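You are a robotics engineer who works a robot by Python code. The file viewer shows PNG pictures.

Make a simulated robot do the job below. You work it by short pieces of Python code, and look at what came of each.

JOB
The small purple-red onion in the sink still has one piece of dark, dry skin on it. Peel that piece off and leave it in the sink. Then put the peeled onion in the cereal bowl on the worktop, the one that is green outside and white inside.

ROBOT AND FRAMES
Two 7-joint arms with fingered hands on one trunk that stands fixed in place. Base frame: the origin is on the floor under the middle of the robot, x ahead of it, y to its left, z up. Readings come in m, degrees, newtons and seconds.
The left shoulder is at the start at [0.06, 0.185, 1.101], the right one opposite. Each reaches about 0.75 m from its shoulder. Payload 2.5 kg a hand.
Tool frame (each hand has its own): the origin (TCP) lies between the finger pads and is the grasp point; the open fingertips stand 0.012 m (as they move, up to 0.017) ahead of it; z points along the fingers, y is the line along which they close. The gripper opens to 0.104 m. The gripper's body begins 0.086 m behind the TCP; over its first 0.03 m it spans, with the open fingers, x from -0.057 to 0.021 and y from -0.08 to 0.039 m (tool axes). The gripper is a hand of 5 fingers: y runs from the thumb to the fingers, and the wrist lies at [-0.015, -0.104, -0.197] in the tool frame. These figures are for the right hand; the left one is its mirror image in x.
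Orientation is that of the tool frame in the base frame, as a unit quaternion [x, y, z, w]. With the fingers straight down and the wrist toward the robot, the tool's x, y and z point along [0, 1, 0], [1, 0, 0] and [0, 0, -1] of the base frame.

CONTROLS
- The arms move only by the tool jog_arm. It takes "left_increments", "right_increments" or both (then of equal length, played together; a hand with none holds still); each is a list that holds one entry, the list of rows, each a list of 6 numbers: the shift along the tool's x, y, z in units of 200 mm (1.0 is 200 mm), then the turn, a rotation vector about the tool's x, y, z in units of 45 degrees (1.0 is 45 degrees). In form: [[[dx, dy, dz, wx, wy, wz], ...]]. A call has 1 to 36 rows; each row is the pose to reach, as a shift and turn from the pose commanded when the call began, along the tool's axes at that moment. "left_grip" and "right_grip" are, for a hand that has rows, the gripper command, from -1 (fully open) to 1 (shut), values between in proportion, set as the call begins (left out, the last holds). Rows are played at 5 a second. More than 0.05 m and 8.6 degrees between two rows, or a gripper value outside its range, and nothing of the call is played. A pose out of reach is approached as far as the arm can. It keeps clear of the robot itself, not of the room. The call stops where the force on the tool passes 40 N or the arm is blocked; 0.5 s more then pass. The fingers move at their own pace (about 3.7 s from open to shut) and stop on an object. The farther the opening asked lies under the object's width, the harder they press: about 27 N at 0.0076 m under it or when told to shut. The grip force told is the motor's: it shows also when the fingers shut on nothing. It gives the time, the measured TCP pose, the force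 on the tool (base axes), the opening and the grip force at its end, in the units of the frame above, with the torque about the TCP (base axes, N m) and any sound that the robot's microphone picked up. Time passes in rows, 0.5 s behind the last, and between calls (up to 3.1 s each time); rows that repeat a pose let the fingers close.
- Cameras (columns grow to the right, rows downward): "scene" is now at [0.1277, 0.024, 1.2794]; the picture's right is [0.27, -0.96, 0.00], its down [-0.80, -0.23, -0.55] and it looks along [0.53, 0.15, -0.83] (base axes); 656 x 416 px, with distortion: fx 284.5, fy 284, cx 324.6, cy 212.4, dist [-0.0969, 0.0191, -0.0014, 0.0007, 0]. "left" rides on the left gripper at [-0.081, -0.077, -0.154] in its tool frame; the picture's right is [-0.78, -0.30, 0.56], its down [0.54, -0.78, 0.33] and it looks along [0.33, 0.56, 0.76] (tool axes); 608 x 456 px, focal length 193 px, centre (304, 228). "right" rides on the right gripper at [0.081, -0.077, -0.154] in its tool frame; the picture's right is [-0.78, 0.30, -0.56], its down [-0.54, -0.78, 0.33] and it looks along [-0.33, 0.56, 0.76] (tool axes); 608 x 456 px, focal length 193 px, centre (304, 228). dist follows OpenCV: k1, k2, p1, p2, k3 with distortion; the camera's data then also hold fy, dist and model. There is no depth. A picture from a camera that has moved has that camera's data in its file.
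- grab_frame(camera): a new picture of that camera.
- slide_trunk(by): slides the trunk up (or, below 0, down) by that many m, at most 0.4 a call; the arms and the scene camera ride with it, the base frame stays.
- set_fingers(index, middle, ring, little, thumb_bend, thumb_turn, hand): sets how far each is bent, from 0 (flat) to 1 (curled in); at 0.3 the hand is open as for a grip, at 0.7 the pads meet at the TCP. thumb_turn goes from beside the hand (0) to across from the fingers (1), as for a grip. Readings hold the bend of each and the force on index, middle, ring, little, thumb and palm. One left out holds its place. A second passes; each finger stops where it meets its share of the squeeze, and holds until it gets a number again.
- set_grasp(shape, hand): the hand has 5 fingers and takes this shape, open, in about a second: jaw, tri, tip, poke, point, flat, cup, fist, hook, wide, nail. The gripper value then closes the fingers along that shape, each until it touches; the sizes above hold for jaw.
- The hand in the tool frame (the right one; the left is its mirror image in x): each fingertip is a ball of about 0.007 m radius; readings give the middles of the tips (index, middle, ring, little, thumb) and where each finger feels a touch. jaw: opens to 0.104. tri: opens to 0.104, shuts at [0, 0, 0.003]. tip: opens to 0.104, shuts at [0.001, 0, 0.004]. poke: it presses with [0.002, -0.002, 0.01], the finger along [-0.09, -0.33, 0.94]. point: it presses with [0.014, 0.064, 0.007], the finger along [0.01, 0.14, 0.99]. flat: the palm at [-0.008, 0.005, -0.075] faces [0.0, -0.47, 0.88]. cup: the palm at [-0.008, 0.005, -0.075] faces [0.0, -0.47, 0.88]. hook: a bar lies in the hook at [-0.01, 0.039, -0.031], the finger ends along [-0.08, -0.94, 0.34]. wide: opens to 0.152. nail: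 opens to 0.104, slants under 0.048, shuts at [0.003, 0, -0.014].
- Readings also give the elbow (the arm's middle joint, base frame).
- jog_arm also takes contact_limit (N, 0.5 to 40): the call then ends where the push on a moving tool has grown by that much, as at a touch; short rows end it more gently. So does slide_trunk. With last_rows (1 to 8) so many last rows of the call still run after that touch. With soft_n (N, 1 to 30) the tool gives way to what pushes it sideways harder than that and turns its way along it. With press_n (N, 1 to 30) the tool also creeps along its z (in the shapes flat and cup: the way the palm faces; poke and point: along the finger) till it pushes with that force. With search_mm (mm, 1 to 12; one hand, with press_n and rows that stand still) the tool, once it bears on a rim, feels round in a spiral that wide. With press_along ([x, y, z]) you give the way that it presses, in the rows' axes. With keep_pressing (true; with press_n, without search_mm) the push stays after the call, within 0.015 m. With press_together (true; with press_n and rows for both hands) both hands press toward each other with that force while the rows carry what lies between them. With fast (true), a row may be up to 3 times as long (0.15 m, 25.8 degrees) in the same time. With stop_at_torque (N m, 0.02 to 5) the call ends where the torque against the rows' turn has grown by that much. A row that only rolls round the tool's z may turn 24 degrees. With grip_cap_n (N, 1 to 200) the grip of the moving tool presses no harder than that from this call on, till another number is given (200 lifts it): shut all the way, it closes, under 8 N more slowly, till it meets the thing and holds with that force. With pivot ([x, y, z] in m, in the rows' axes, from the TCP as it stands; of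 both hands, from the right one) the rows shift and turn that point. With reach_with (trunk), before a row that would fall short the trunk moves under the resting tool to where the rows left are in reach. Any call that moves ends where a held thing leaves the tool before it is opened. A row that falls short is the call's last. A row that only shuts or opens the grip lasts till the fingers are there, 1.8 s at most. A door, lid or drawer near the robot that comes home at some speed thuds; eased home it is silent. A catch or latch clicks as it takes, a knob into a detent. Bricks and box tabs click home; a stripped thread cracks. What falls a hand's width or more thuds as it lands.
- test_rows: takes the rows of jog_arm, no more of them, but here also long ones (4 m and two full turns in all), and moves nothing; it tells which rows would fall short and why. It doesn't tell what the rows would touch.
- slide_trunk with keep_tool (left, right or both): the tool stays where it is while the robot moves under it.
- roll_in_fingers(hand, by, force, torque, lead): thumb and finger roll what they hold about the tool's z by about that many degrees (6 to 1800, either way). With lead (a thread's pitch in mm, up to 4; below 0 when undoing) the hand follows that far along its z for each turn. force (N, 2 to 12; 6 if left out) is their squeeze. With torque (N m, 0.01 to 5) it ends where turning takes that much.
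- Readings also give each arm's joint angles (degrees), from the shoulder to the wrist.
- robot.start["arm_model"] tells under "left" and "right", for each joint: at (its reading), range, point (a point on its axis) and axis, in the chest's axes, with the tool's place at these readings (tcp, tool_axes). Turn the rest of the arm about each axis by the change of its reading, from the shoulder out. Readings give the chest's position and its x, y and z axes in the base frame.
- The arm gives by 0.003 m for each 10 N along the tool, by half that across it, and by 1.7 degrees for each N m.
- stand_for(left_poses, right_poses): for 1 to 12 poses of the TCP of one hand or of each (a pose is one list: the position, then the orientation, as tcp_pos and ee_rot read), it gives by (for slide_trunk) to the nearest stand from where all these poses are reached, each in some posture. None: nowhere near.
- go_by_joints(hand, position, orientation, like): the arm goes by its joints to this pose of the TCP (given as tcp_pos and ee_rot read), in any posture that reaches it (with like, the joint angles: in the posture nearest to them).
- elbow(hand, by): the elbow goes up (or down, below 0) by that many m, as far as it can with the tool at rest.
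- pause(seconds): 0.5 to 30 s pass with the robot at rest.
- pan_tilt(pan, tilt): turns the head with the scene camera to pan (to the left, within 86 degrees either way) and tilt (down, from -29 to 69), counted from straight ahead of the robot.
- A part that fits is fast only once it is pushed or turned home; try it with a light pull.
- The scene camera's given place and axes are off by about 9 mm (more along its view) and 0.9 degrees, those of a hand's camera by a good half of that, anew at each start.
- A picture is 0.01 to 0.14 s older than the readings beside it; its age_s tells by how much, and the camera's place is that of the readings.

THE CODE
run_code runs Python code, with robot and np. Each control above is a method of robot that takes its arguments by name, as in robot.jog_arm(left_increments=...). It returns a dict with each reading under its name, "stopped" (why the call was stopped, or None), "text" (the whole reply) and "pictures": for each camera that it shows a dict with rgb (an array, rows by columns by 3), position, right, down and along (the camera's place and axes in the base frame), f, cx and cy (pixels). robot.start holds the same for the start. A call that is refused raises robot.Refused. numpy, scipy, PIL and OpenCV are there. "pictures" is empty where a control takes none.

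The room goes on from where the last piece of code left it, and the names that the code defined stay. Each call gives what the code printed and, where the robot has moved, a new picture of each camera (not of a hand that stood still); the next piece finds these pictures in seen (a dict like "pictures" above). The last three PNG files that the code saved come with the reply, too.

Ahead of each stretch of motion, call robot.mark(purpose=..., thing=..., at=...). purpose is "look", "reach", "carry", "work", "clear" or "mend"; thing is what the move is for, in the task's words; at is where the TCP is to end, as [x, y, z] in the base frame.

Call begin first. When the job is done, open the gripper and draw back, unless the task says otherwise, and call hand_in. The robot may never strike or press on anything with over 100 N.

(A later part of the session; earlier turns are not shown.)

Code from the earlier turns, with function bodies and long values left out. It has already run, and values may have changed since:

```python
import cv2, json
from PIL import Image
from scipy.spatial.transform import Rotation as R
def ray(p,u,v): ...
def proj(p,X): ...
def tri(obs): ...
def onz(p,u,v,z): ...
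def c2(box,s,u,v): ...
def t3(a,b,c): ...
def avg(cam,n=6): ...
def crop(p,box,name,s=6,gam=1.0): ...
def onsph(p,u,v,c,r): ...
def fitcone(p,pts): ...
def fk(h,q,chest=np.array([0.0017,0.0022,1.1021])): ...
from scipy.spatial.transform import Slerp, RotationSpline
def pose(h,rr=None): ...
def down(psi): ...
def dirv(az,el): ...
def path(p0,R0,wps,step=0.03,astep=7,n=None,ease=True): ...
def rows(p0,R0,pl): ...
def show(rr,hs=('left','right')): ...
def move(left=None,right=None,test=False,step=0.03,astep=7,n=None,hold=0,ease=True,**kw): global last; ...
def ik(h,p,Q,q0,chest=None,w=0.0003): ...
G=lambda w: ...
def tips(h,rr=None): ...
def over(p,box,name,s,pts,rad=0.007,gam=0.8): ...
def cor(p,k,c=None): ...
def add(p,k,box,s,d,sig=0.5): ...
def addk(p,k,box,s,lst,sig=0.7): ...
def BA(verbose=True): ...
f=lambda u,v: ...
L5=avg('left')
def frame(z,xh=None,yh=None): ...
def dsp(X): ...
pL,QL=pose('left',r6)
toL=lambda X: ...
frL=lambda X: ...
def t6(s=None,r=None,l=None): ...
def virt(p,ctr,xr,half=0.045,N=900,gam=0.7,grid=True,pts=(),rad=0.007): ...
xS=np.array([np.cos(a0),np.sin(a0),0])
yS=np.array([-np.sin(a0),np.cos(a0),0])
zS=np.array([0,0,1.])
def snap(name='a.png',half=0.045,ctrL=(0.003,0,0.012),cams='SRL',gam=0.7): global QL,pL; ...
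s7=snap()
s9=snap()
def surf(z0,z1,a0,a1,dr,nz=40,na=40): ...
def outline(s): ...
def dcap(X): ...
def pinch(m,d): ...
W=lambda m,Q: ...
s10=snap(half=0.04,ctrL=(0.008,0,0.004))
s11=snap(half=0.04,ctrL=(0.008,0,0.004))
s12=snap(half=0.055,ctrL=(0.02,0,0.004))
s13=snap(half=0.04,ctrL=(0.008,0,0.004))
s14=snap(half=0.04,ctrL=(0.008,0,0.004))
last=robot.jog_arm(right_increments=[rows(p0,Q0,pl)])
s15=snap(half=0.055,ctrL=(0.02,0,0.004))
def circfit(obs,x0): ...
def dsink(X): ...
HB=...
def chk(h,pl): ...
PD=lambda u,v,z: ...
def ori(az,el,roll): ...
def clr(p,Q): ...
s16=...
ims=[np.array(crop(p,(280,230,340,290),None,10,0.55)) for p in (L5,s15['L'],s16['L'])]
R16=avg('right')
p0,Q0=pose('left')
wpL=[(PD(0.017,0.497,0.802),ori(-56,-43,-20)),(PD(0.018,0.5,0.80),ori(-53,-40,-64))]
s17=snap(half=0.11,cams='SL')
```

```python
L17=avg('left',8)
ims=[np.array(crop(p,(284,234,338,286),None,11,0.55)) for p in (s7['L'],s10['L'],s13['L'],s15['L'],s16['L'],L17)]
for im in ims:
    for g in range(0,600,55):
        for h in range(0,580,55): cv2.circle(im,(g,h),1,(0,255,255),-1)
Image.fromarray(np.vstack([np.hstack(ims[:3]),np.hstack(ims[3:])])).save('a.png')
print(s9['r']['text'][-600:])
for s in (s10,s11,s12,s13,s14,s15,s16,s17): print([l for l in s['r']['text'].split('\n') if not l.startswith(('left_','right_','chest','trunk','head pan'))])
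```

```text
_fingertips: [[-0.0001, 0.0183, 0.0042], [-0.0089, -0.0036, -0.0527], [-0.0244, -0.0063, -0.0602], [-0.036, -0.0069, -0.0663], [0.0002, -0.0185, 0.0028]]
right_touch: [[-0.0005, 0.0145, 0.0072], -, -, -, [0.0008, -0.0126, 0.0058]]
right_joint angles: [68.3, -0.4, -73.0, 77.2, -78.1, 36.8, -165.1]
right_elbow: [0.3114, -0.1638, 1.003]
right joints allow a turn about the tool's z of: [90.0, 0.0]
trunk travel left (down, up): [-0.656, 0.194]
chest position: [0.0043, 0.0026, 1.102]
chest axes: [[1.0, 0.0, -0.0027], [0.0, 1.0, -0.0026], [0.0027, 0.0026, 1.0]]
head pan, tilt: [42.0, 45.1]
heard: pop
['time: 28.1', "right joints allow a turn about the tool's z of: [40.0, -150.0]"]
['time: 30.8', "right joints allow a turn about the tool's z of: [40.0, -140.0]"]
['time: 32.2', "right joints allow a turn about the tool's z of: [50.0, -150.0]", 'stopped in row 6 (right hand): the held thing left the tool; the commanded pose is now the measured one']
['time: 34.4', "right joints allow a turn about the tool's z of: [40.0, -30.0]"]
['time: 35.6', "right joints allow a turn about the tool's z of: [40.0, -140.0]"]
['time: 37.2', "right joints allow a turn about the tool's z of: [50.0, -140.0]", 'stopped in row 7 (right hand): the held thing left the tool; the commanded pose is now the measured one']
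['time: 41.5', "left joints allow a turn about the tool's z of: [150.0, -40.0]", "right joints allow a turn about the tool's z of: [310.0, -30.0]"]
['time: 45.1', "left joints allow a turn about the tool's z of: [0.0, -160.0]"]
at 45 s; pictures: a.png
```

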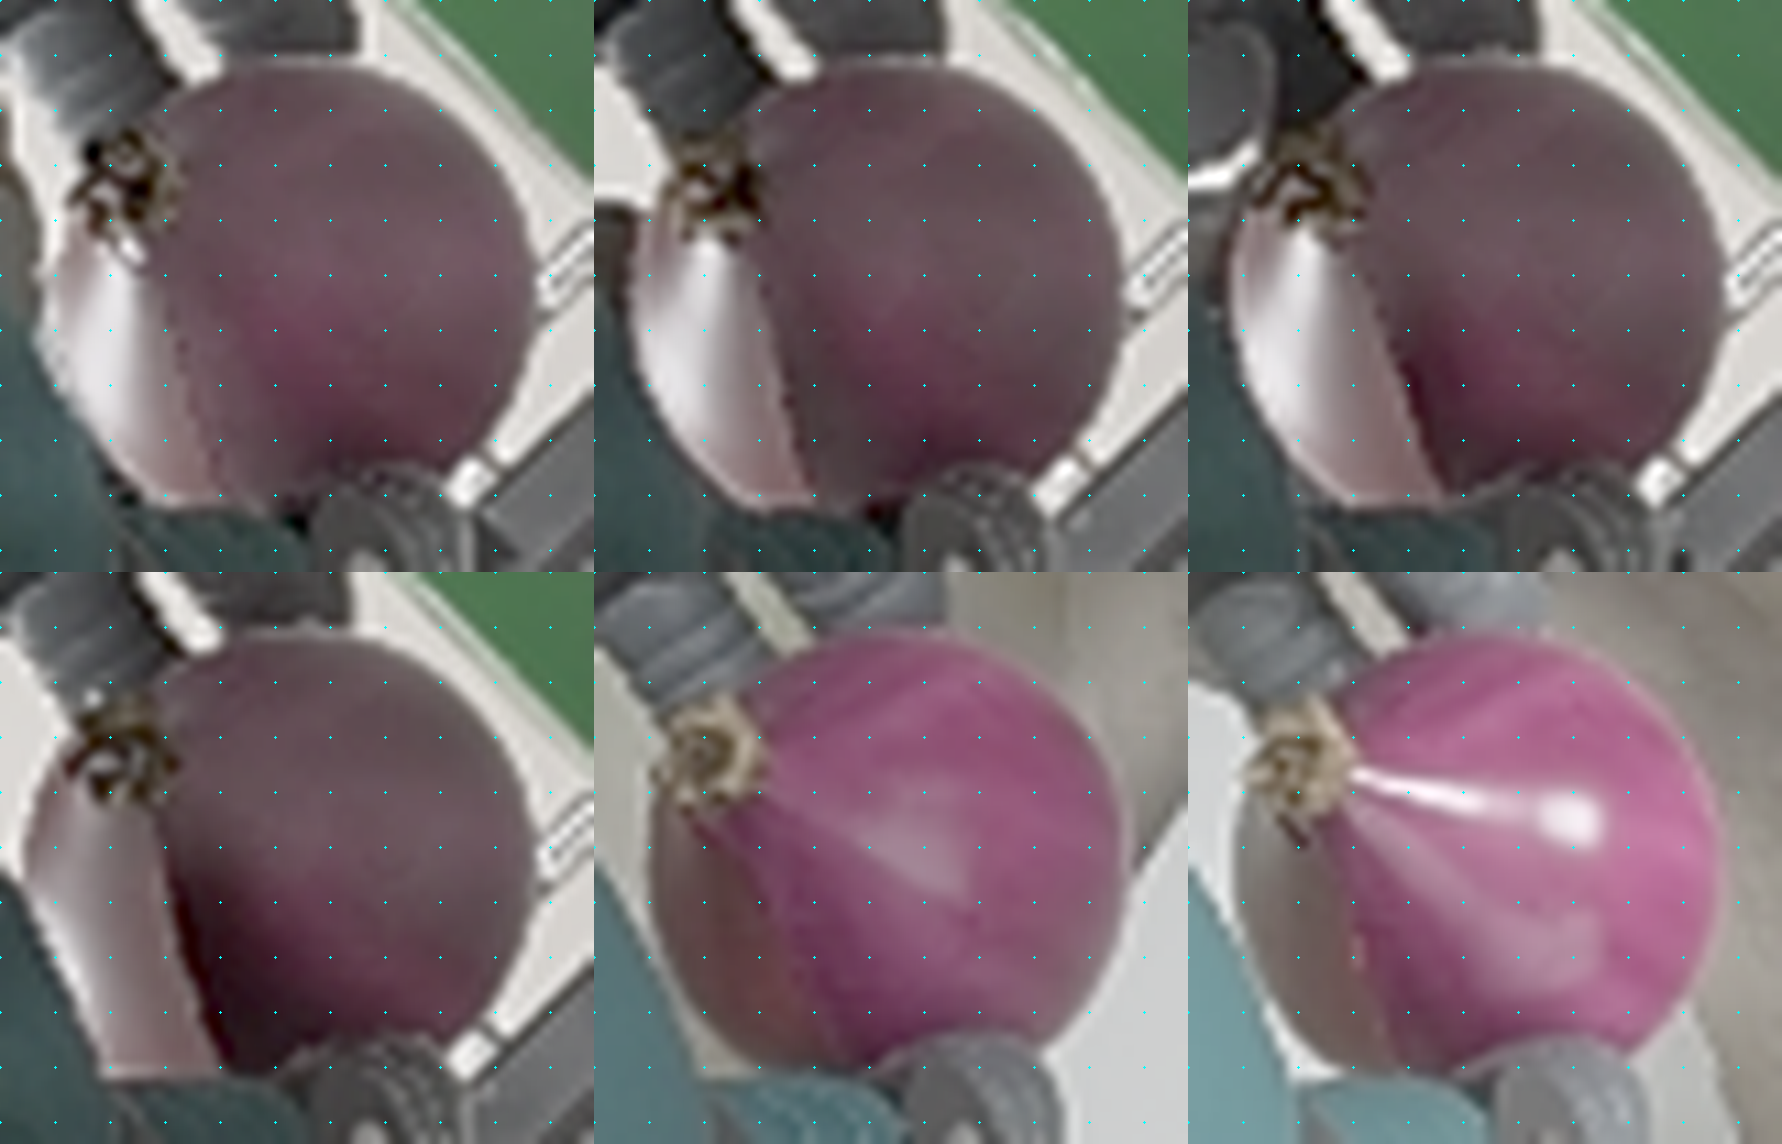

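```python
robot.mark(purpose="mend",thing="loose dry skin, freed from the middle finger",at=last['left_tcp_pos'])
last=robot.set_fingers(middle=0.535,hand='left'); show(last,['left'])
s18=snap(half=0.11,cams='SL')
crop(s18['L'],(230,200,370,340),'b.png',6,0.6)
crop(s18['S'],(240,205,350,295),'c.png',9,0.7)
```

```text
t 46.0 stopped None {}
left {'tcp_pos': [0.3691, 0.3391, 0.7983], 'ee_rot': [0.677, 0.631, -0.318, 0.205], 'contact_force': [-0.1, -0.4, -0.4], 'mean force': [-0.06, 0.08, -0.05], 'torque': [0.03, 0.03, 0.01], 'grip_width': 0.0328, 'grasp_force': 8.7, 'shape': 'fingers', 'bend': [0.56, 0.52, 1.0, 1.0, 0.58, 1.0], 'finger forces': [8.8, 0.1, 0.0, 0.1, 8.4, 0.0], 'fingertips': [[-0.0092, 0.0258, 0.0037], [0.0089, 0.0315, 0.0028], [0.0249, -0.0046, -0.0661], [0.0369, -0.0048, -0.0703], [0.001, -0.0208, 0.0016]], 'touch': [[-0.0085, 0.0209, 0.0049], None, None, None, [0.0018, -0.0169, 0.0038]], 'joint angles': [94.0, 86.6, -129.8, 82.6, 161.3, -46.0, -39.9], 'elbow': [0.0887, 0.4537, 1.0899]}
right tips in L [[-489.1   93.   189.5]
 [-498.9  -20.2  217.7]]
at 46 s; pictures: scene, a.png, b.png, c.png
```

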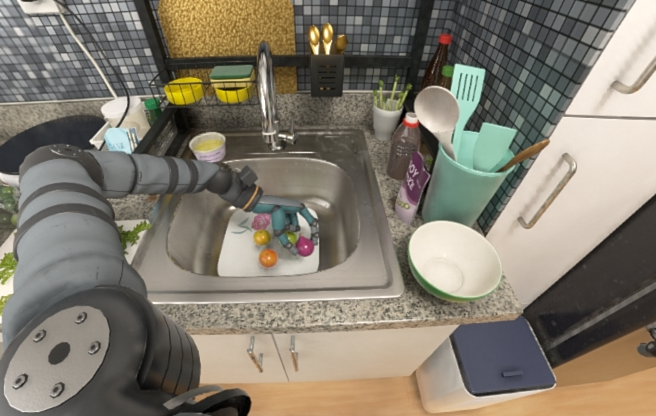

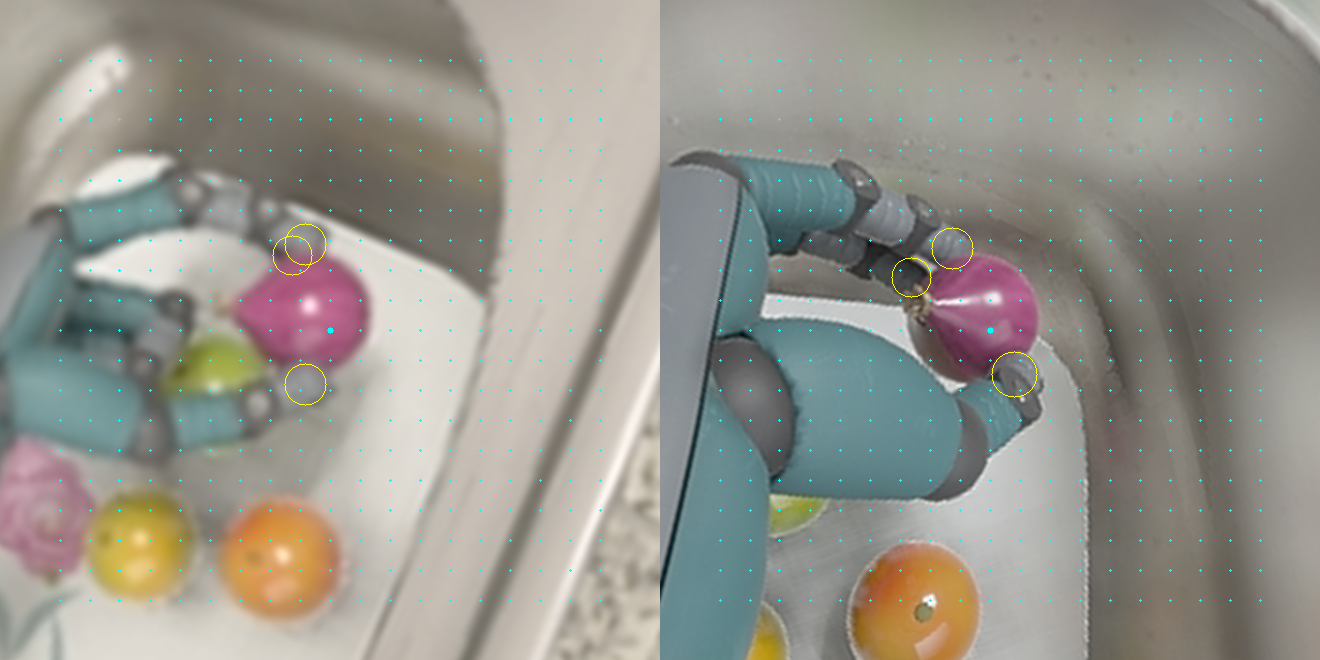

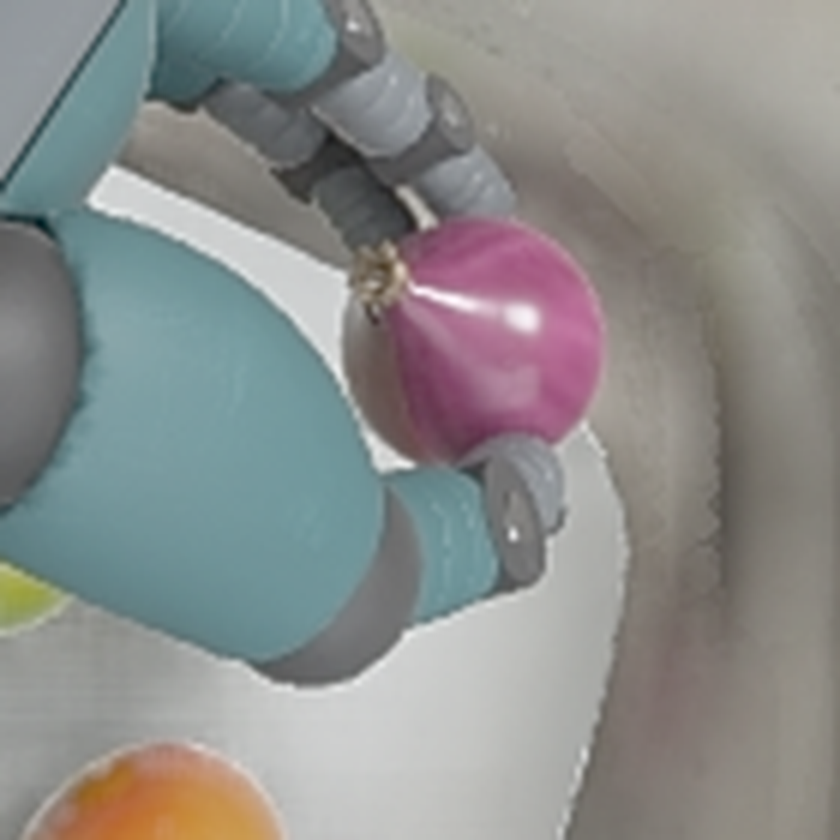

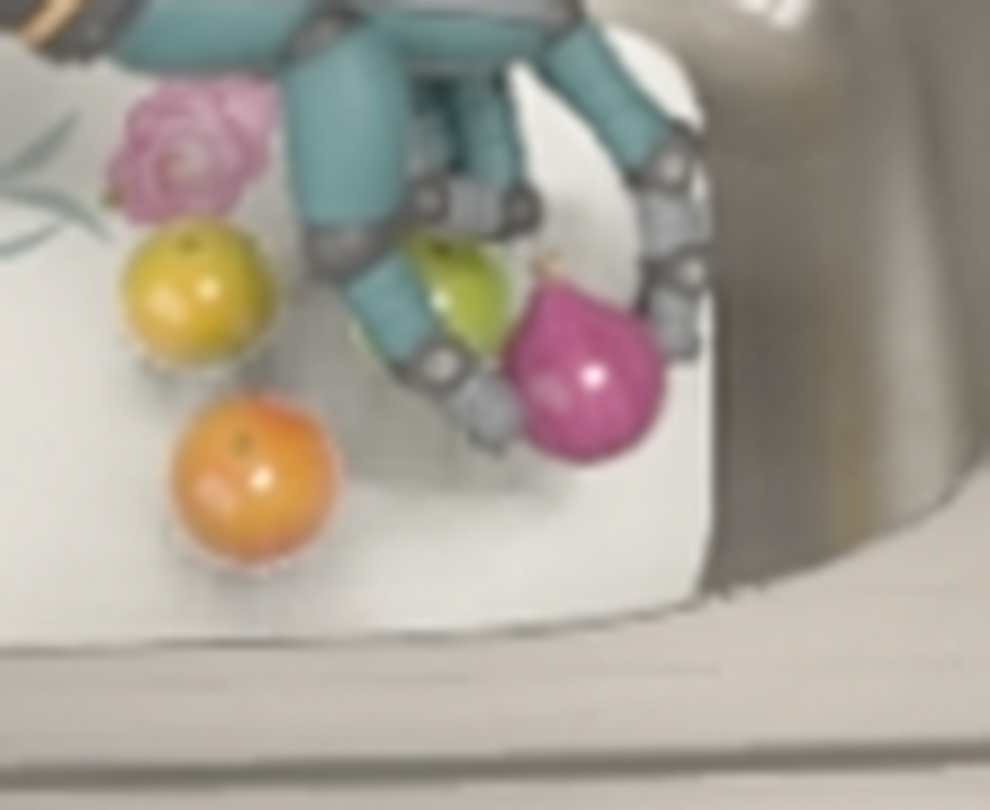

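```python
def vv(s,k,N=600,half=0.034,ctr=(0.005,0,0.002),pts=(),gam=0.55):
    p,Q=pose('left',s['r']); return virt(cor(s[k],k),p+Q.apply(ctr),Q.apply([0,0,1]),half,N,gam,pts=[p+Q.apply(x) for x in pts],rad=0.0001)
Image.fromarray(np.vstack([np.hstack([vv(s,k) for s in (s13,s14,s15)]) for k in 'RS'])).save('a.png')
Image.fromarray(np.vstack([np.hstack([vv(s,'L') for s in ss]) for ss in ((s13,s14,s15),(s16,s17,s18))])).save('b.png')
for s in (s13,s14,s15):
    p,Q=pose('left',s['r']); print(Q.inv().apply(cor(s['R'],'R')['position']-p))
```

```text
[ 0.1913  0.0414 -0.0612]
[ 0.1945  0.0337 -0.0551]
[ 0.2179  0.033  -0.0513]
at 46 s; pictures: a.png, b.png
```

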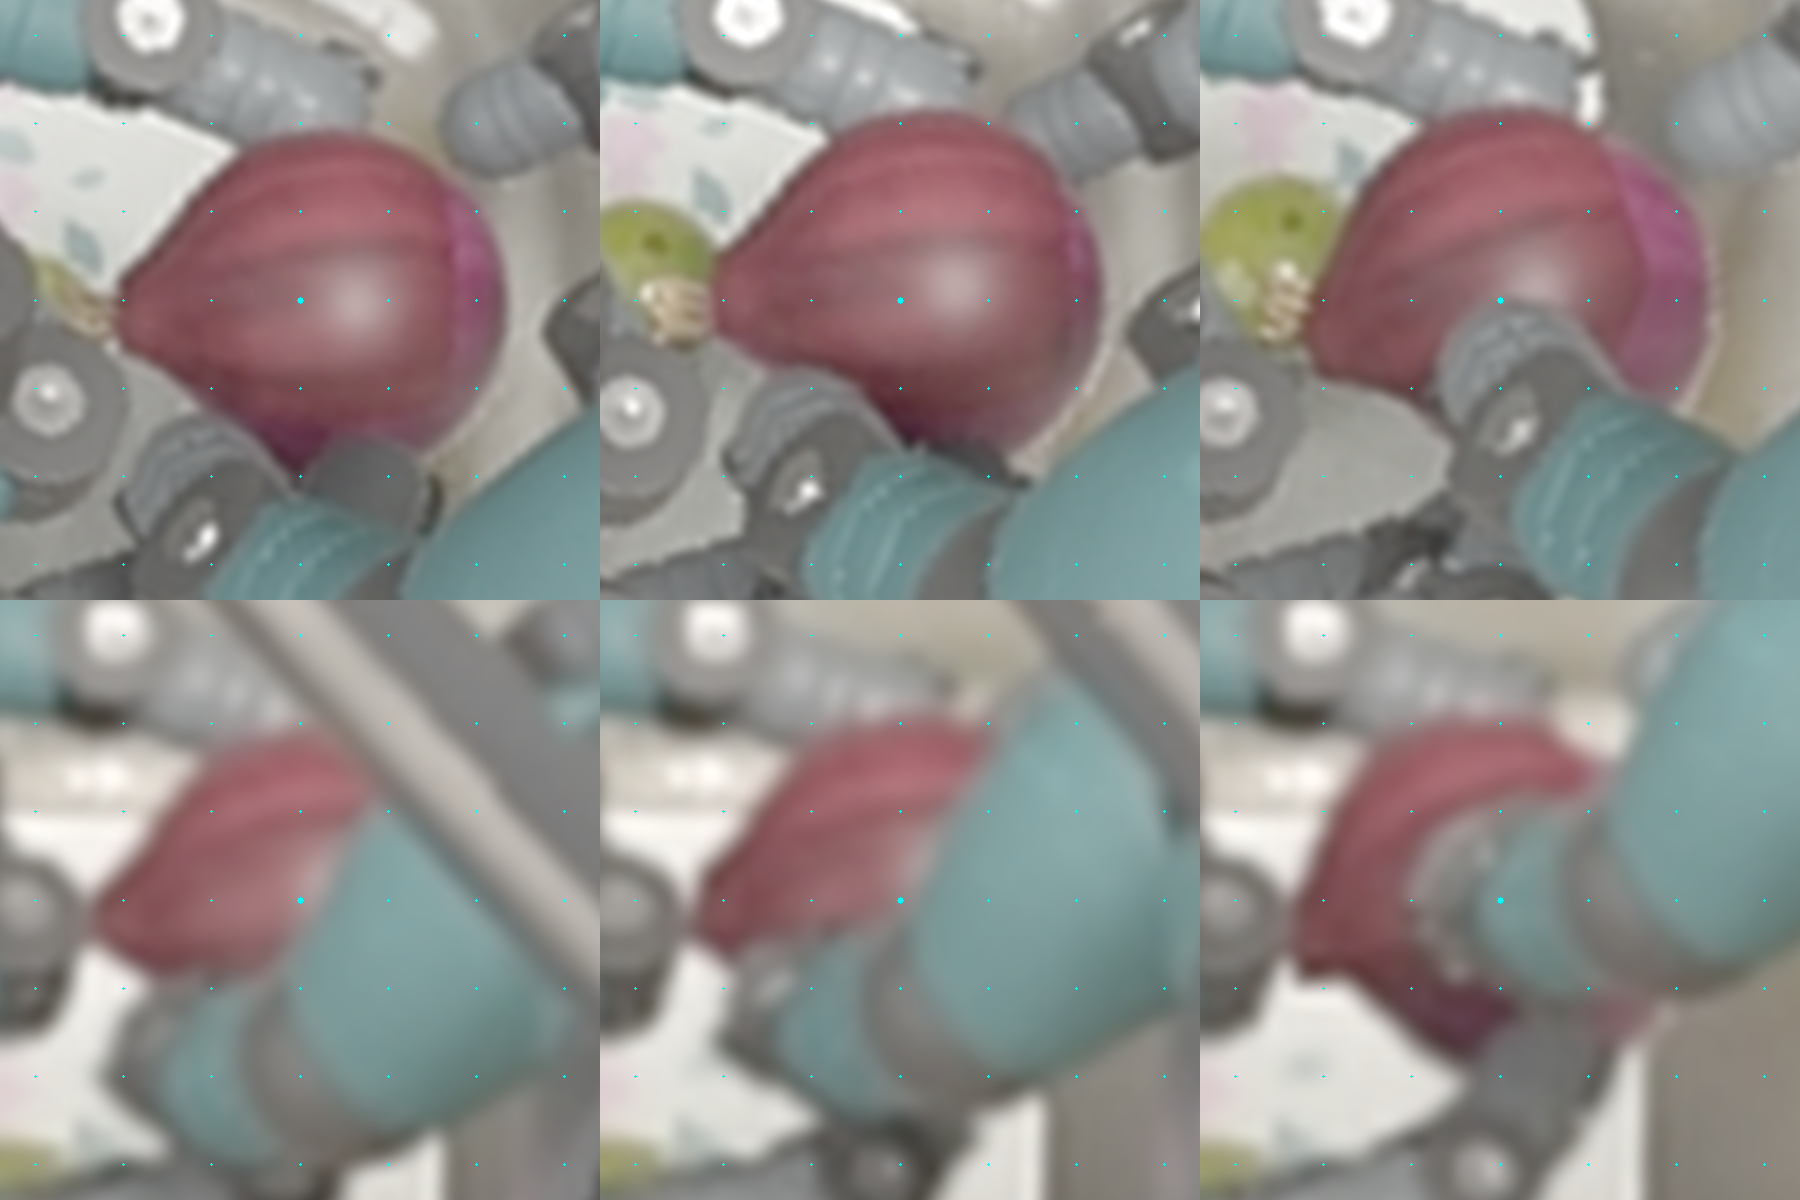

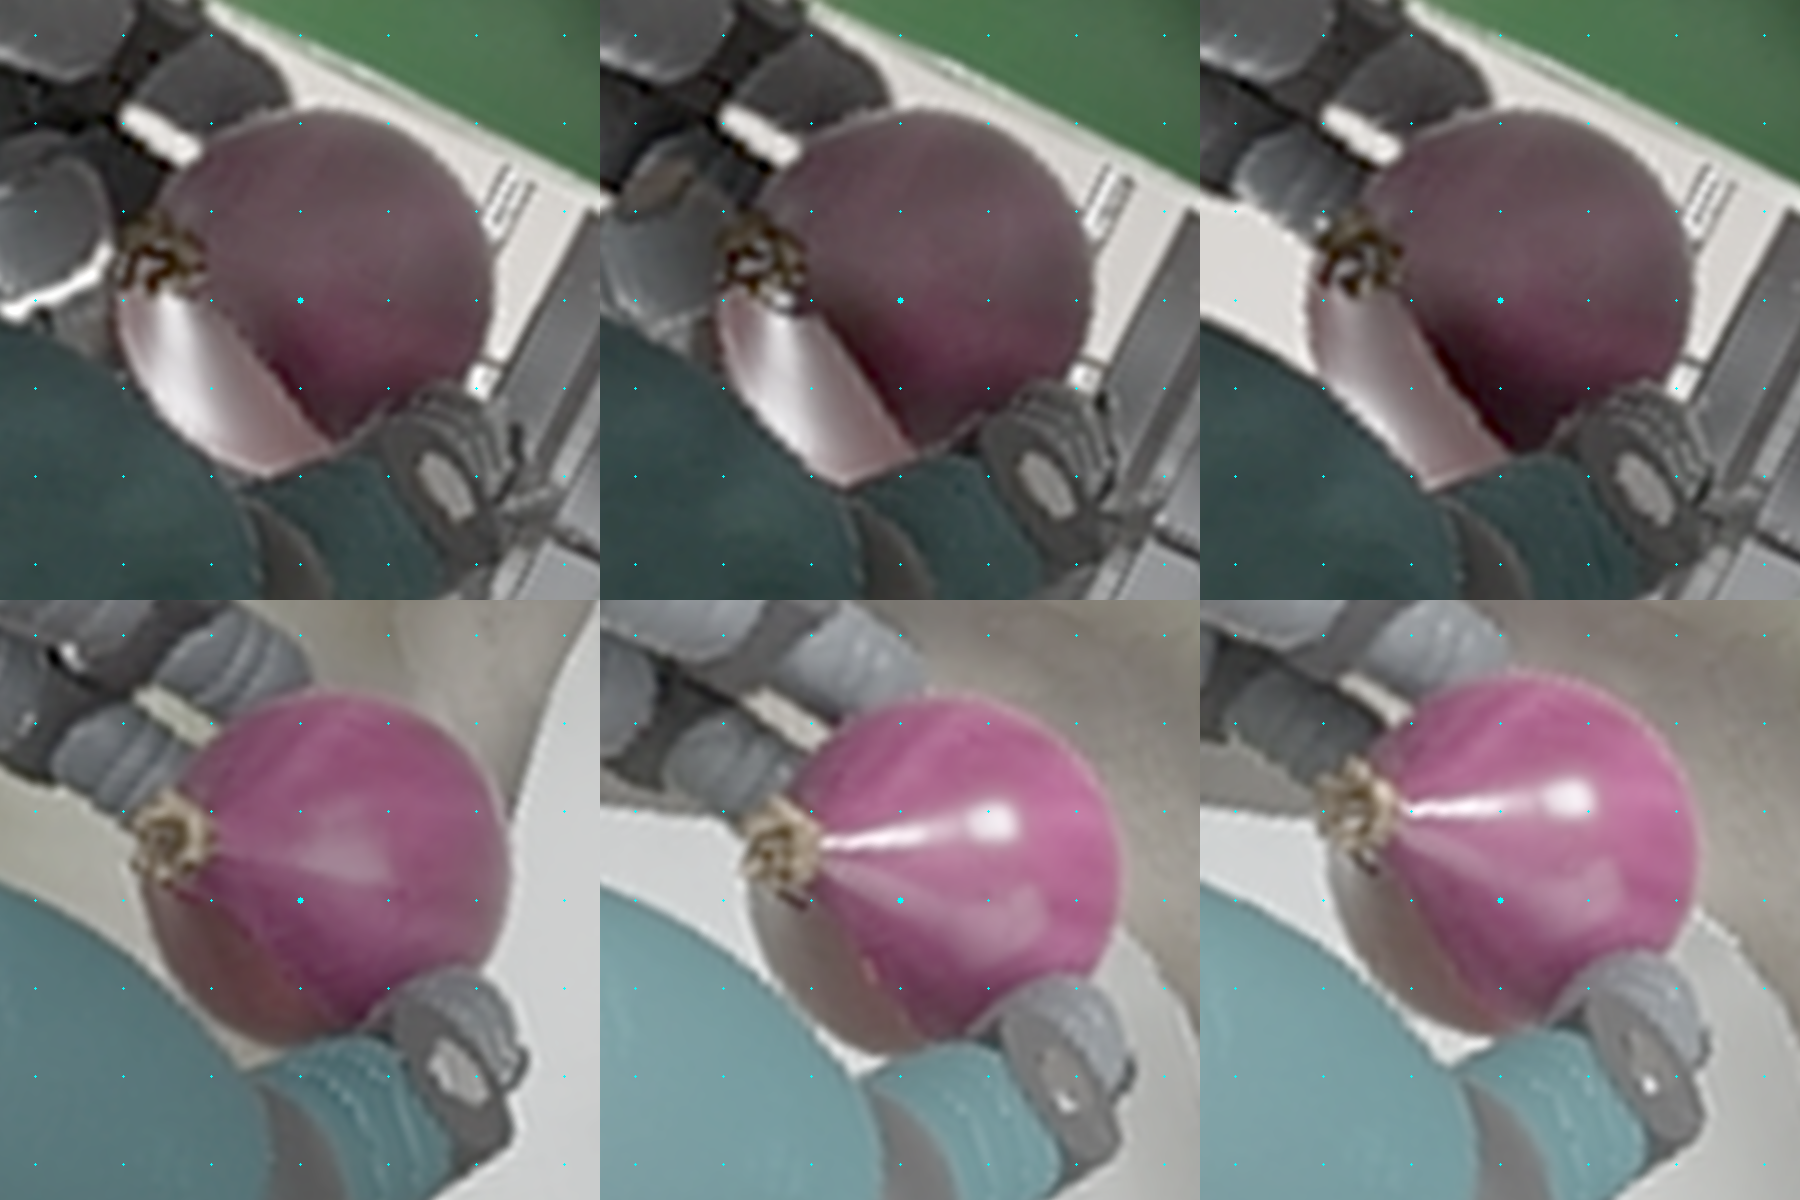

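```python
def clr2(h,p,Q,q):
    m=np.array([1 if h=='left' else -1,1,1]); pts=fk(h,q)[2]; B=p+Q.apply(HB[:,:3]*m); rr=HB[:,3]
    B=np.vstack([B]+[pts[3]+(pts[5]-pts[3])*t for t in (0,.33,.66)]+[p+Q.apply(np.array([0.04,0.01,-0.045])*m)]); rr=np.r_[rr,.055,.045,.04,.015]
    return min(min(dsink(b)-r_,dsp(b)-r_-0.02) for b,r_ in zip(B,rr))
ql=np.array(last['left_joint angles']); qr=np.array([84,-8,-85,105,-149,72,-57.])
out=[]
for (u,v,z) in ((0.02,0.48,0.85),(0.02,0.475,0.875)):
  for az,el,roll in ((-45,-25,-85),(-35,-25,-85),(-45,-18,-88),(-30,-18,-88)):
    Q=ori(az,el,roll); p=PD(u,v,z); q,e=ik('left',p,Q,ql)
    print((u,v,z),(az,el,roll),q.round(0),round(e,2),'clr',round(clr2('left',p,Q,q),3),'g',Q.inv().apply([0,0,-1]).round(2))
    for b in (55,70):
        n=np.array([-np.sin(np.radians(b)),0,np.cos(np.radians(b))]); Q2=frame(-Q.apply(n),yh=Q.apply([0,1,0])); p2=p+Q.apply([0.007,0,0.02])
        q2,e2=ik('right',p2,Q2,qr); print('        R',b,q2.round(0),round(e2,2),round(clr2('right',p2,Q2,q2),3),fk('right',q2)[2][5])
```

```text
(0.02, 0.48, 0.85) (-45, -25, -85) [ 118.  104. -147.   92.  164.  -46.  -22.] 0.01 clr 0.049 g [0.9  0.19 0.38]
        R 55 [  59.   -7.  -92.   83. -160.   41.  -53.] 0.0 -0.024 [0.2995 0.1215 0.9481]
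        R 70 [  68.  -13.  -93.   79. -143.   52.  -65.] 0.0 -0.016 [0.3029 0.1521 0.9896]
(0.02, 0.48, 0.85) (-35, -25, -85) [ 109.  110. -139.  101.  164.  -33.  -20.] 0.0 clr 0.045 g [0.9  0.19 0.38]
        R 55 [  65.   -6.  -95.   77. -140.   28.  -69.] 0.0 -0.023 [0.3355 0.1147 0.9481]
        R 70 [  69.  -12.  -92.   74. -131.   44.  -84.] 0.0 -0.013 [0.3335 0.1454 0.9896]
(0.02, 0.48, 0.85) (-45, -18, -88) [ 120.  109. -147.   93.  164.  -47.  -21.] 0.17 clr 0.024 g [0.95 0.16 0.27]
        R 55 [  65.   -9.  -94.   83. -154.   47.  -57.] 0.0 -0.022 [0.2978 0.1333 0.9689]
        R 70 [  71.  -17.  -93.   76. -140.   58.  -70.] 0.0 -0.008 [0.2985 0.1687 1.0064]
(0.02, 0.48, 0.85) (-30, -18, -88) [ 119.  118. -147.  103.  164.  -32.  -21.] 0.03 clr 0.014 g [0.95 0.16 0.27]
        R 55 [  68.   -9.  -94.   74. -126.   32.  -89.] 0.0 -0.018 [0.3491 0.1246 0.9689]
        R 70 [  71.  -16.  -89.   69. -125.   49.  -98.] 0.0 -0.005 [0.3406 0.159  1.0065]
(0.02, 0.475, 0.875) (-45, -25, -85) [ 103.  104. -130.   96.  164.  -45.  -19.] 0.0 clr 0.058 g [0.9  0.19 0.38]
        R 55 [  62.   -6.  -91.   88. -157.   45.  -53.] 0.0 -0.022 [0.296  0.118  0.9731]
        R 70 [  71.  -13.  -91.   83. -141.   56.  -65.] 0.0 0.001 [0.2993 0.1486 1.0146]
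(0.02, 0.475, 0.875) (-35, -25, -85) [  98.  111. -127.  106.  164.  -33.  -17.] 0.0 clr 0.065 g [0.9  0.19 0.38]
        R 55 [  67.   -5.  -93.   82. -139.   32.  -69.] 0.0 -0.02 [0.3319 0.1112 0.9731]
        R 70 [  71.  -11.  -89.   78. -130.   48.  -83.] 0.0 0.002 [0.33   0.1419 1.0146]
(0.02, 0.475, 0.875) (-45, -18, -88) [ 122.  109. -147.   93.  164.  -50.  -20.] 0.02 clr 0.041 g [0.95 0.16 0.27]
        R 55 [  67.   -8.  -92.   87. -151.   51.  -57.] 0.0 -0.008 [0.2942 0.1298 0.9939]
        R 70 [  74.  -16.  -91.   80. -138.   62.  -70.] 0.0 0.011 [0.2949 0.1652 1.0314]
(0.02, 0.475, 0.875) (-30, -18, -88) [ 113.  119. -140.  107.  164.  -31.  -18.] 0.0 clr 0.032 g [0.95 0.16 0.27]
        R 55 [  70.   -7.  -91.   78. -126.   36.  -88.] 0.0 -0.007 [0.3455 0.1211 0.9939]
        R 70 [  73.  -14.  -87.   73. -125.   52.  -96.] 0.0 0.016 [0.337  0.1555 1.0315]
at 46 s; pictures: none, as the robot has not moved
```

```python
p0,Q0=pose('left')
QP2=ori(-38,-21,-86); pP2=PD(0.02,0.48,0.91)
wpL=[(PD(0.02,0.49,0.84),ori(-44,-30,-80)),(pP2,QP2)]
chk('left',path(p0,Q0,wpL))
b=58; n=np.array([-np.sin(np.radians(b)),0,np.cos(np.radians(b))]); Q2=frame(-QP2.apply(n),yh=QP2.apply([0,1,0])); p2=pP2+QP2.apply([0.007,0,0.02])
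q2,e2=ik('right',p2,Q2,qr); print('R',q2.round(0),round(e2,2),round(clr2('right',p2,Q2,q2),3),fk('right',q2)[2][[3,5]])
t=move(left=wpL,test=True)
if 'every row' in t['text']:
    robot.mark(purpose="mend",thing="onion, held skin-down over the sink",at=[float(x) for x in pP2])
    move(left=wpL)
    s19=snap(half=0.06,cams='SL')
    crop(s19['S'],(240,185,350,295),'c.png',8,0.7)
```

```text
[0.369 0.338 0.8  ] [  81.   87. -118.   82.  164.  -46.  -40.] 0.0 el [0.09  0.453 1.088] sink 0.014 8 tap 0.04 g [0.72 0.13 0.68]
[0.368 0.336 0.806] [ 29.  88. -64.  83. 164. -46. -36.] 0.01 el [0.079 0.454 1.084] sink 0.02 8 tap 0.041 g [0.76 0.14 0.64]
[0.366 0.333 0.816] [-36.  80.  10.  85. 150. -48. -23.] 0.0 el [0.049 0.451 1.054] sink 0.03 8 tap 0.043 g [0.8  0.15 0.59]
[0.365 0.331 0.83 ] [-45.  75.  22.  89. 147. -47. -16.] 0.0 el [0.03  0.448 1.046] sink 0.044 8 tap 0.046 g [0.83 0.17 0.53]
[0.363 0.328 0.846] [-50.  72.  30.  93. 146. -46. -11.] 0.0 el [0.012 0.444 1.04 ] sink 0.06 8 tap 0.053 g [0.86 0.18 0.47]
[0.361 0.326 0.867] [-54.  68.  37.  96. 145. -46.  -6.] 0.0 el [-0.005  0.439  1.035] sink 0.065 1 tap 0.063 g [0.89 0.17 0.41]
[0.358 0.324 0.891] [-57.  64.  43. 100. 144. -46.  -2.] 0.0 el [-0.02   0.434  1.033] sink 0.073 1 tap 0.067 g [0.92 0.17 0.36]
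[0.356 0.322 0.91 ] [-60.  62.  48. 103. 144. -45.   2.] 0.0 el [-0.031  0.43   1.033] sink 0.079 8 tap 0.052 g [0.93 0.16 0.32]
R [  72.   -8.  -88.   85. -137.   46.  -70.] 0.0 0.024 [[ 0.3115 -0.1283  1.0215]
 [ 0.3213  0.1273  1.0266]]
8 every row is in reach
left fingertips at the last pose, as now bent (base frame): [[0.384, 0.322, 0.913], [0.384, 0.329, 0.896], [0.332, 0.387, 0.909], [0.327, 0.395, 0.9], [0.336, 0.313, 0.912]]
t 50.9 stopped None {}
left {'tcp_pos': [0.3564, 0.3211, 0.9103], 'ee_rot': [0.449, 0.678, -0.402, 0.42], 'contact_force': [-0.3, 0.6, -0.2], 'torque': [0.01, -0.05, 0.01], 'grip_width': 0.0328, 'grasp_force': 9.7, 'shape': 'fingers', 'bend': [0.55, 0.52, 1.0, 1.0, 0.58, 1.0], 'finger forces': [8.8, 0.0, 0.0, 0.0, 8.5, 0.0], 'fingertips': [[-0.0092, 0.0258, 0.0037], [0.0089, 0.0315, 0.0028], [0.0249, -0.0046, -0.0661], [0.0369, -0.0048, -0.0703], [0.0006, -0.021, 0.0022]], 'touch': [[-0.0079, 0.0219, 0.005], None, None, None, [-0.0001, -0.0156, 0.004]], 'joint angles': [132.8, 125.2, -134.8, 105.4, 128.9, -51.0, 13.0], 'elbow': [-0.035, 0.4102, 0.9904]}
right tips in L [[-219.8  -75.7  429. ]
 [-195.5 -189.5  416.2]]
at 51 s; pictures: scene, left, a.png, c.png
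```

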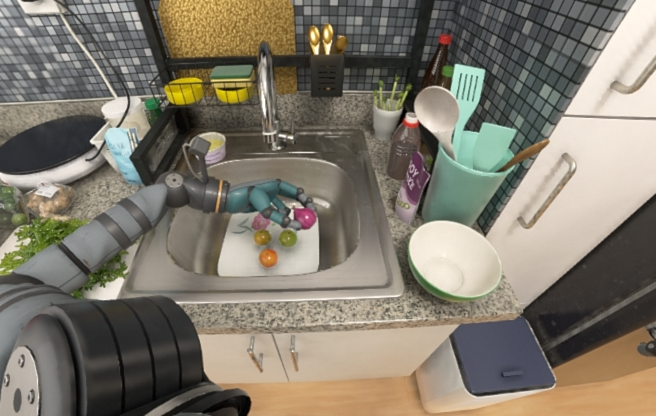

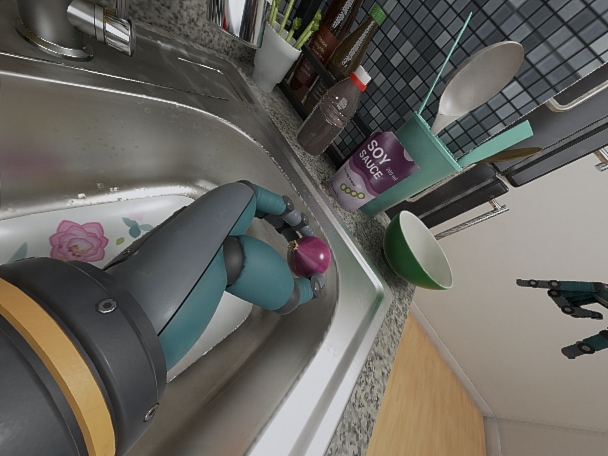

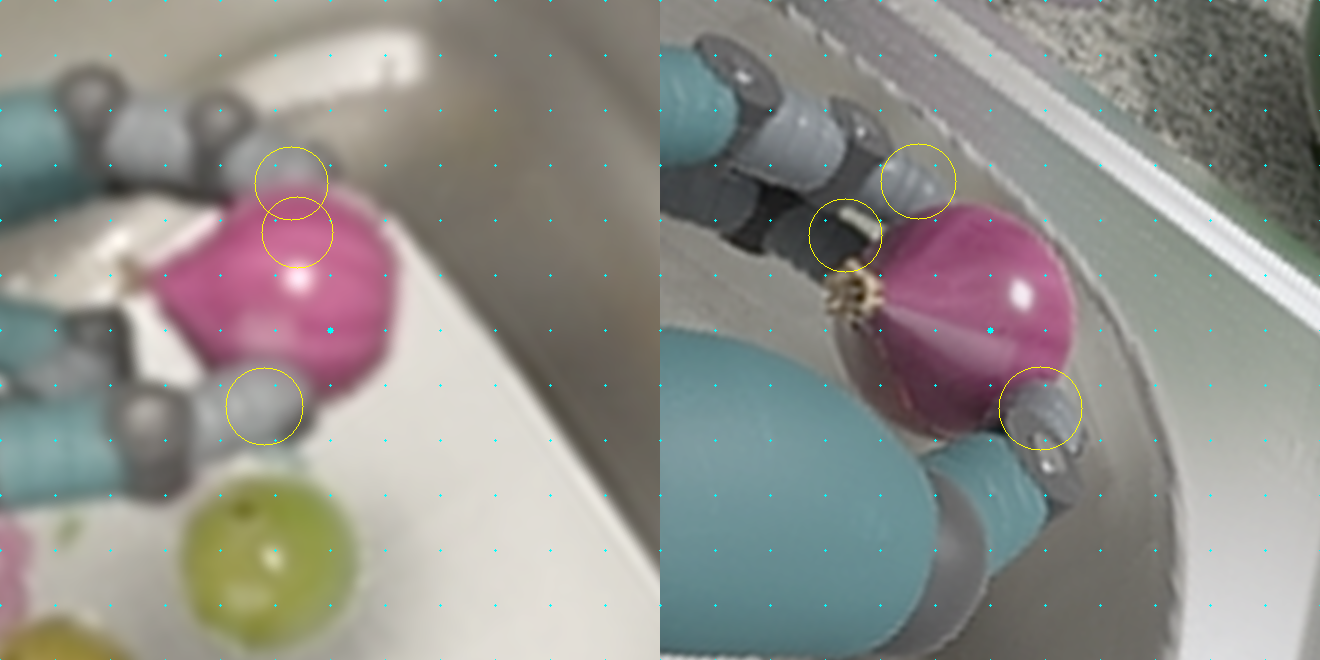

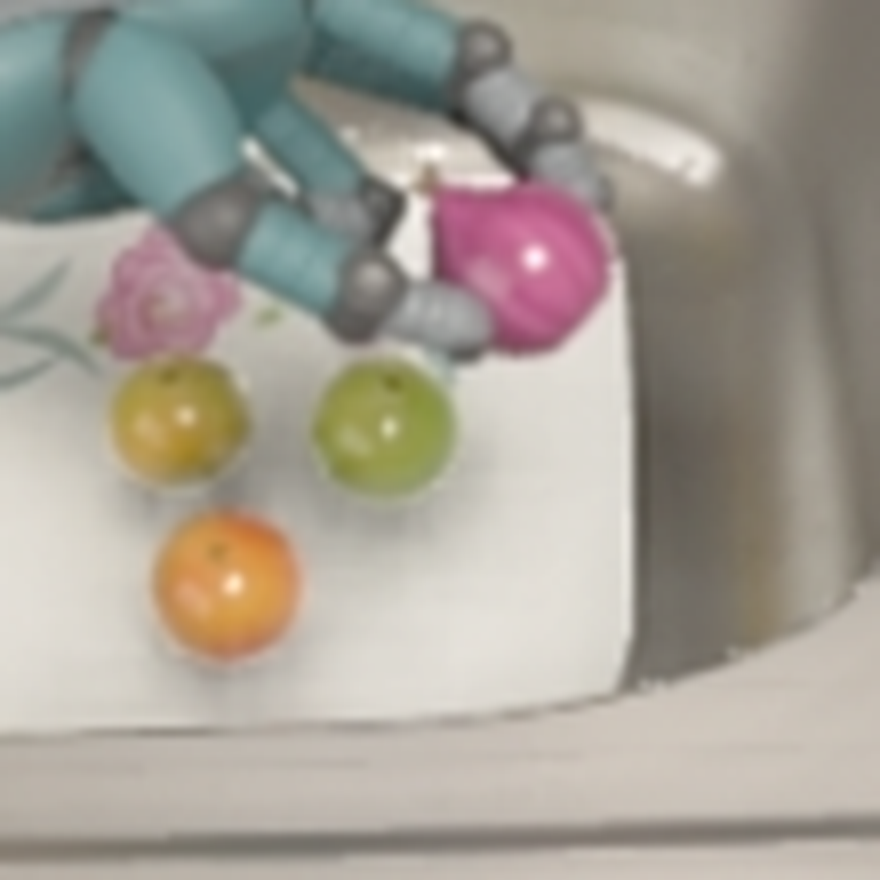

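```python
robot.mark(purpose="mend",thing="onion, held firmly again",at=last['left_tcp_pos'])
last=robot.set_fingers(middle=0.60,hand='left'); show(last,['left'])
s20=snap(half=0.04,cams='SL',ctrL=(0,0,0))
b=58; nS=-xS*np.sin(np.radians(b))+zS*np.cos(np.radians(b))
QR=frame(-QL.apply(nS),yh=QL.apply(yS))
mid=np.array([0.5,3,0])+xS*4+zS*20
p0,Q0=pose('right'); Qm=Slerp([0,1],R.concatenate([Q0,QR]))
wpR=[(np.array([0.365,0.08,1.02]),Qm(0.5)),W(mid+nS*80,Qm(0.95)),W(mid+nS*28,QR)]
chk('right',path(p0,Q0,wpR,0.035))
t=move(right=wpR,test=True,step=0.035)
```

```text
t 51.8 stopped None {}
left {'tcp_pos': [0.3562, 0.3212, 0.9103], 'ee_rot': [0.449, 0.678, -0.402, 0.42], 'contact_force': [0.4, 0.6, 0.2], 'mean force': [0.05, 0.11, -0.46], 'torque': [0.02, 0.01, 0.03], 'grip_width': 0.0332, 'grasp_force': 8.9, 'shape': 'fingers', 'bend': [0.55, 0.55, 1.0, 1.0, 0.57, 1.0], 'finger forces': [6.5, 2.0, 0.0, 0.1, 8.3, 0.1], 'fingertips': [[-0.0098, 0.0263, 0.004], [0.0126, 0.0264, 0.0042], [0.0249, -0.0046, -0.0661], [0.0369, -0.0048, -0.0703], [0.0, -0.0214, 0.0014]], 'touch': [[-0.0084, 0.0218, 0.0048], [0.0094, 0.0222, 0.0041], None, None, [0.0002, -0.0162, 0.0042]], 'joint angles': [132.7, 125.2, -134.8, 105.4, 129.1, -51.1, 12.9], 'elbow': [-0.035, 0.4102, 0.9904]}
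right tips in L [[-219.6  -75.5  429. ]
 [-195.3 -189.4  416.2]]
[ 0.368 -0.142  0.997] [ 103.   69.  -79.  137.  -99.   78. -112.] 0.0 el [ 0.172 -0.43   1.132] sink 0.104 8 tap 0.501 g [-0.18  0.01  0.98]
[ 0.367 -0.119  1.003] [ 104.   64.  -79.  136.  -98.   78. -108.] 0.0 el [ 0.19  -0.42   1.139] sink 0.11 8 tap 0.484 g [-0.21  0.03  0.98]
[ 0.367 -0.093  1.009] [ 104.   59.  -79.  134.  -97.   78. -104.] 0.0 el [ 0.21  -0.406  1.145] sink 0.116 8 tap 0.465 g [-0.25  0.04  0.97]
[ 0.366 -0.065  1.013] [105.  53. -79. 132. -97.  78. -99.] 0.0 el [ 0.229 -0.391  1.15 ] sink 0.121 8 tap 0.444 g [-0.29  0.06  0.96]
[ 0.366 -0.035  1.017] [104.  48. -79. 130. -97.  77. -95.] 0.0 el [ 0.248 -0.372  1.155] sink 0.124 8 tap 0.421 g [-0.33  0.08  0.94]
[ 0.365 -0.004  1.019] [104.  42. -79. 127. -98.  75. -91.] 0.0 el [ 0.265 -0.352  1.157] sink 0.126 8 tap 0.398 g [-0.37  0.1   0.92]
[0.365 0.028 1.02 ] [103.  37. -79. 124. -99.  74. -87.] 0.0 el [ 0.281 -0.33   1.158] sink 0.127 8 tap 0.37 g [-0.42  0.12  0.9 ]
[0.365 0.06  1.02 ] [ 102.   31.  -79.  121. -100.   72.  -84.] 0.0 el [ 0.295 -0.308  1.156] sink 0.128 8 tap 0.338 g [-0.46  0.14  0.88]
[0.365 0.092 1.019] [ 101.   26.  -80.  117. -102.   70.  -82.] 0.0 el [ 0.306 -0.285  1.152] sink 0.127 8 tap 0.305 g [-0.51  0.16  0.85]
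[0.37  0.125 1.013] [  98.   21.  -80.  113. -104.   66.  -81.] 0.0 el [ 0.315 -0.264  1.143] sink 0.121 8 tap 0.273 g [-0.56  0.18  0.81]
[0.377 0.156 1.001] [  95.   16.  -81.  107. -106.   62.  -81.] 0.0 el [ 0.323 -0.242  1.129] sink 0.109 8 tap 0.241 g [-0.6   0.2   0.77]
[0.385 0.185 0.987] [  92.   12.  -83.  101. -109.   58.  -81.] 0.0 el [ 0.328 -0.222  1.112] sink 0.095 8 tap 0.211 g [-0.65  0.21  0.73]
[0.391 0.212 0.971] [  88.    8.  -84.   95. -110.   54.  -82.] 0.0 el [ 0.33  -0.202  1.096] sink 0.08 8 tap 0.186 g [-0.68  0.23  0.69]
[0.394 0.235 0.957] [  85.    4.  -84.   90. -111.   49.  -84.] 0.0 el [ 0.329 -0.185  1.08 ] sink 0.067 8 tap 0.166 g [-0.72  0.24  0.65]
[0.394 0.255 0.944] [  82.    1.  -85.   86. -112.   46.  -84.] 0.0 el [ 0.328 -0.17   1.068] sink 0.061 8 tap 0.15 g [-0.74  0.25  0.63]
[0.385 0.27  0.93 ] [  80.   -2.  -86.   85. -115.   45.  -82.] 0.0 el [ 0.325 -0.158  1.058] sink 0.054 6 tap 0.141 g [-0.75  0.25  0.61]
[0.375 0.283 0.918] [  78.   -4.  -87.   84. -119.   44.  -80.] 0.0 el [ 0.322 -0.148  1.049] sink 0.044 4 tap 0.136 g [-0.76  0.26  0.6 ]
17 every row is in reach
right fingertips at the last pose, as now bent (base frame): [[0.428, 0.302, 0.901], [0.389, 0.243, 0.939], [0.39, 0.226, 0.933], [0.392, 0.213, 0.928], [0.32, 0.267, 0.93]]
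at 52 s; pictures: scene, a.png
```

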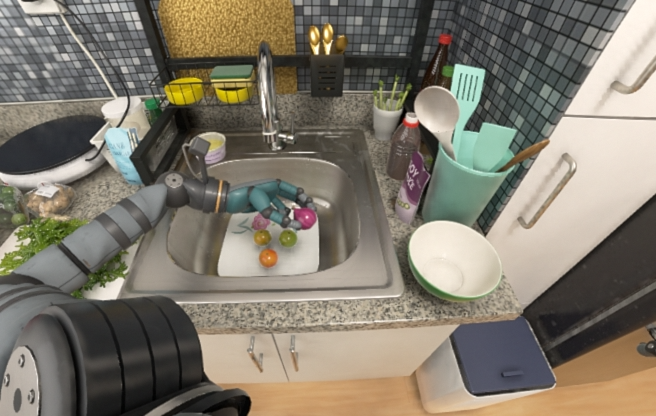

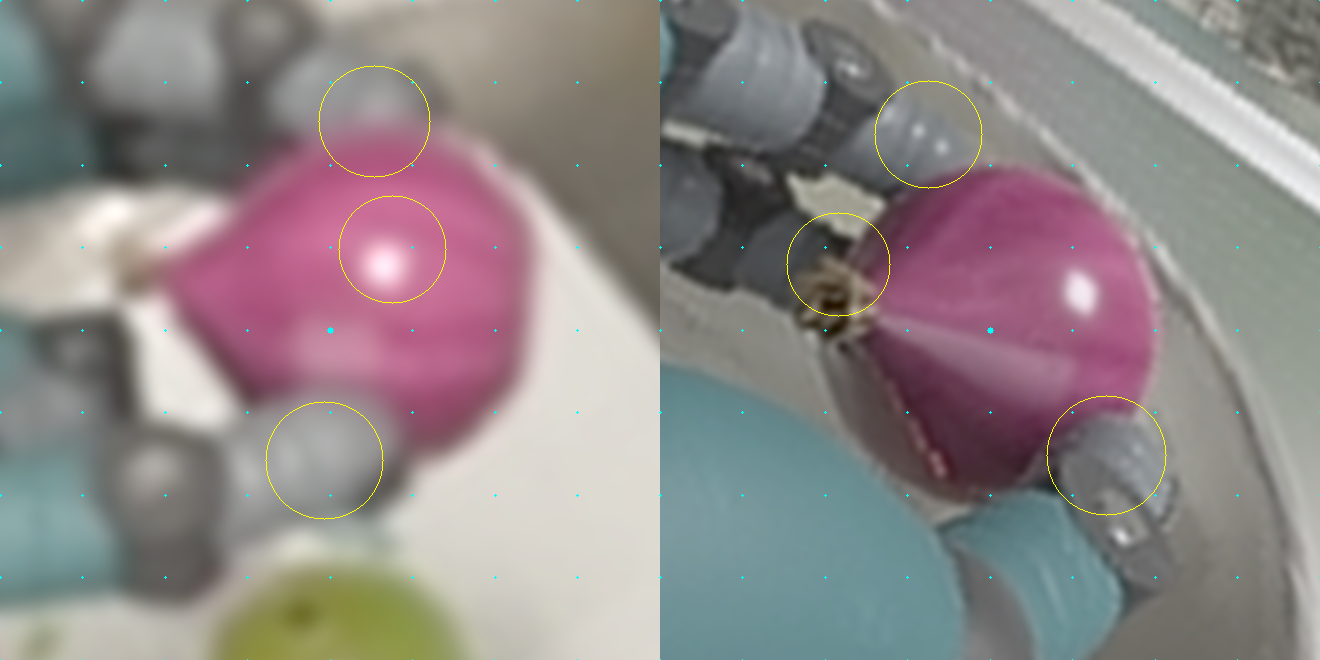

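```python
robot.mark(purpose="reach",thing="dry skin on the onion",at=[float(x) for x in W(mid,QR)[0]])
move(right=wpR,step=0.035,right_grip=G(0.038),grip_cap_n=10)
s21=snap(half=0.045,ctrL=(0,0.003,0.012))
crop(s21['R'],(240,215,350,325),'b.png',8,0.6)
```

```text
t 55.7 stopped None {}
right {'tcp_pos': [0.3747, 0.2837, 0.9168], 'ee_rot': [0.568, 0.693, 0.159, -0.415], 'contact_force': [0.1, -0.2, -0.8], 'torque': [-0.01, 0.01, -0.02], 'grip_width': 0.0401, 'grasp_force': 0.0, 'shape': 'tip', 'bend': [0.56, 0.93, 0.95, 0.96, 0.54, 1.0], 'finger forces': [0.1, 0.0, 0.1, 0.0, 0.0, 0.0], 'fingertips': [[0.0009, 0.0267, 0.0037], [-0.0084, -0.0043, -0.0466], [-0.0244, -0.0071, -0.0552], [-0.0365, -0.0075, -0.0612], [0.0002, -0.0269, 0.0027]], 'joint angles': [78.4, -2.8, -87.6, 85.5, -119.7, 43.6, -78.9], 'elbow': [0.3215, -0.1527, 1.0466]}
right tips in L [[-16.   32.4  33.5]
 [-21.5 -20.9  35.1]]
at 56 s; pictures: scene, right, a.png, b.png
```

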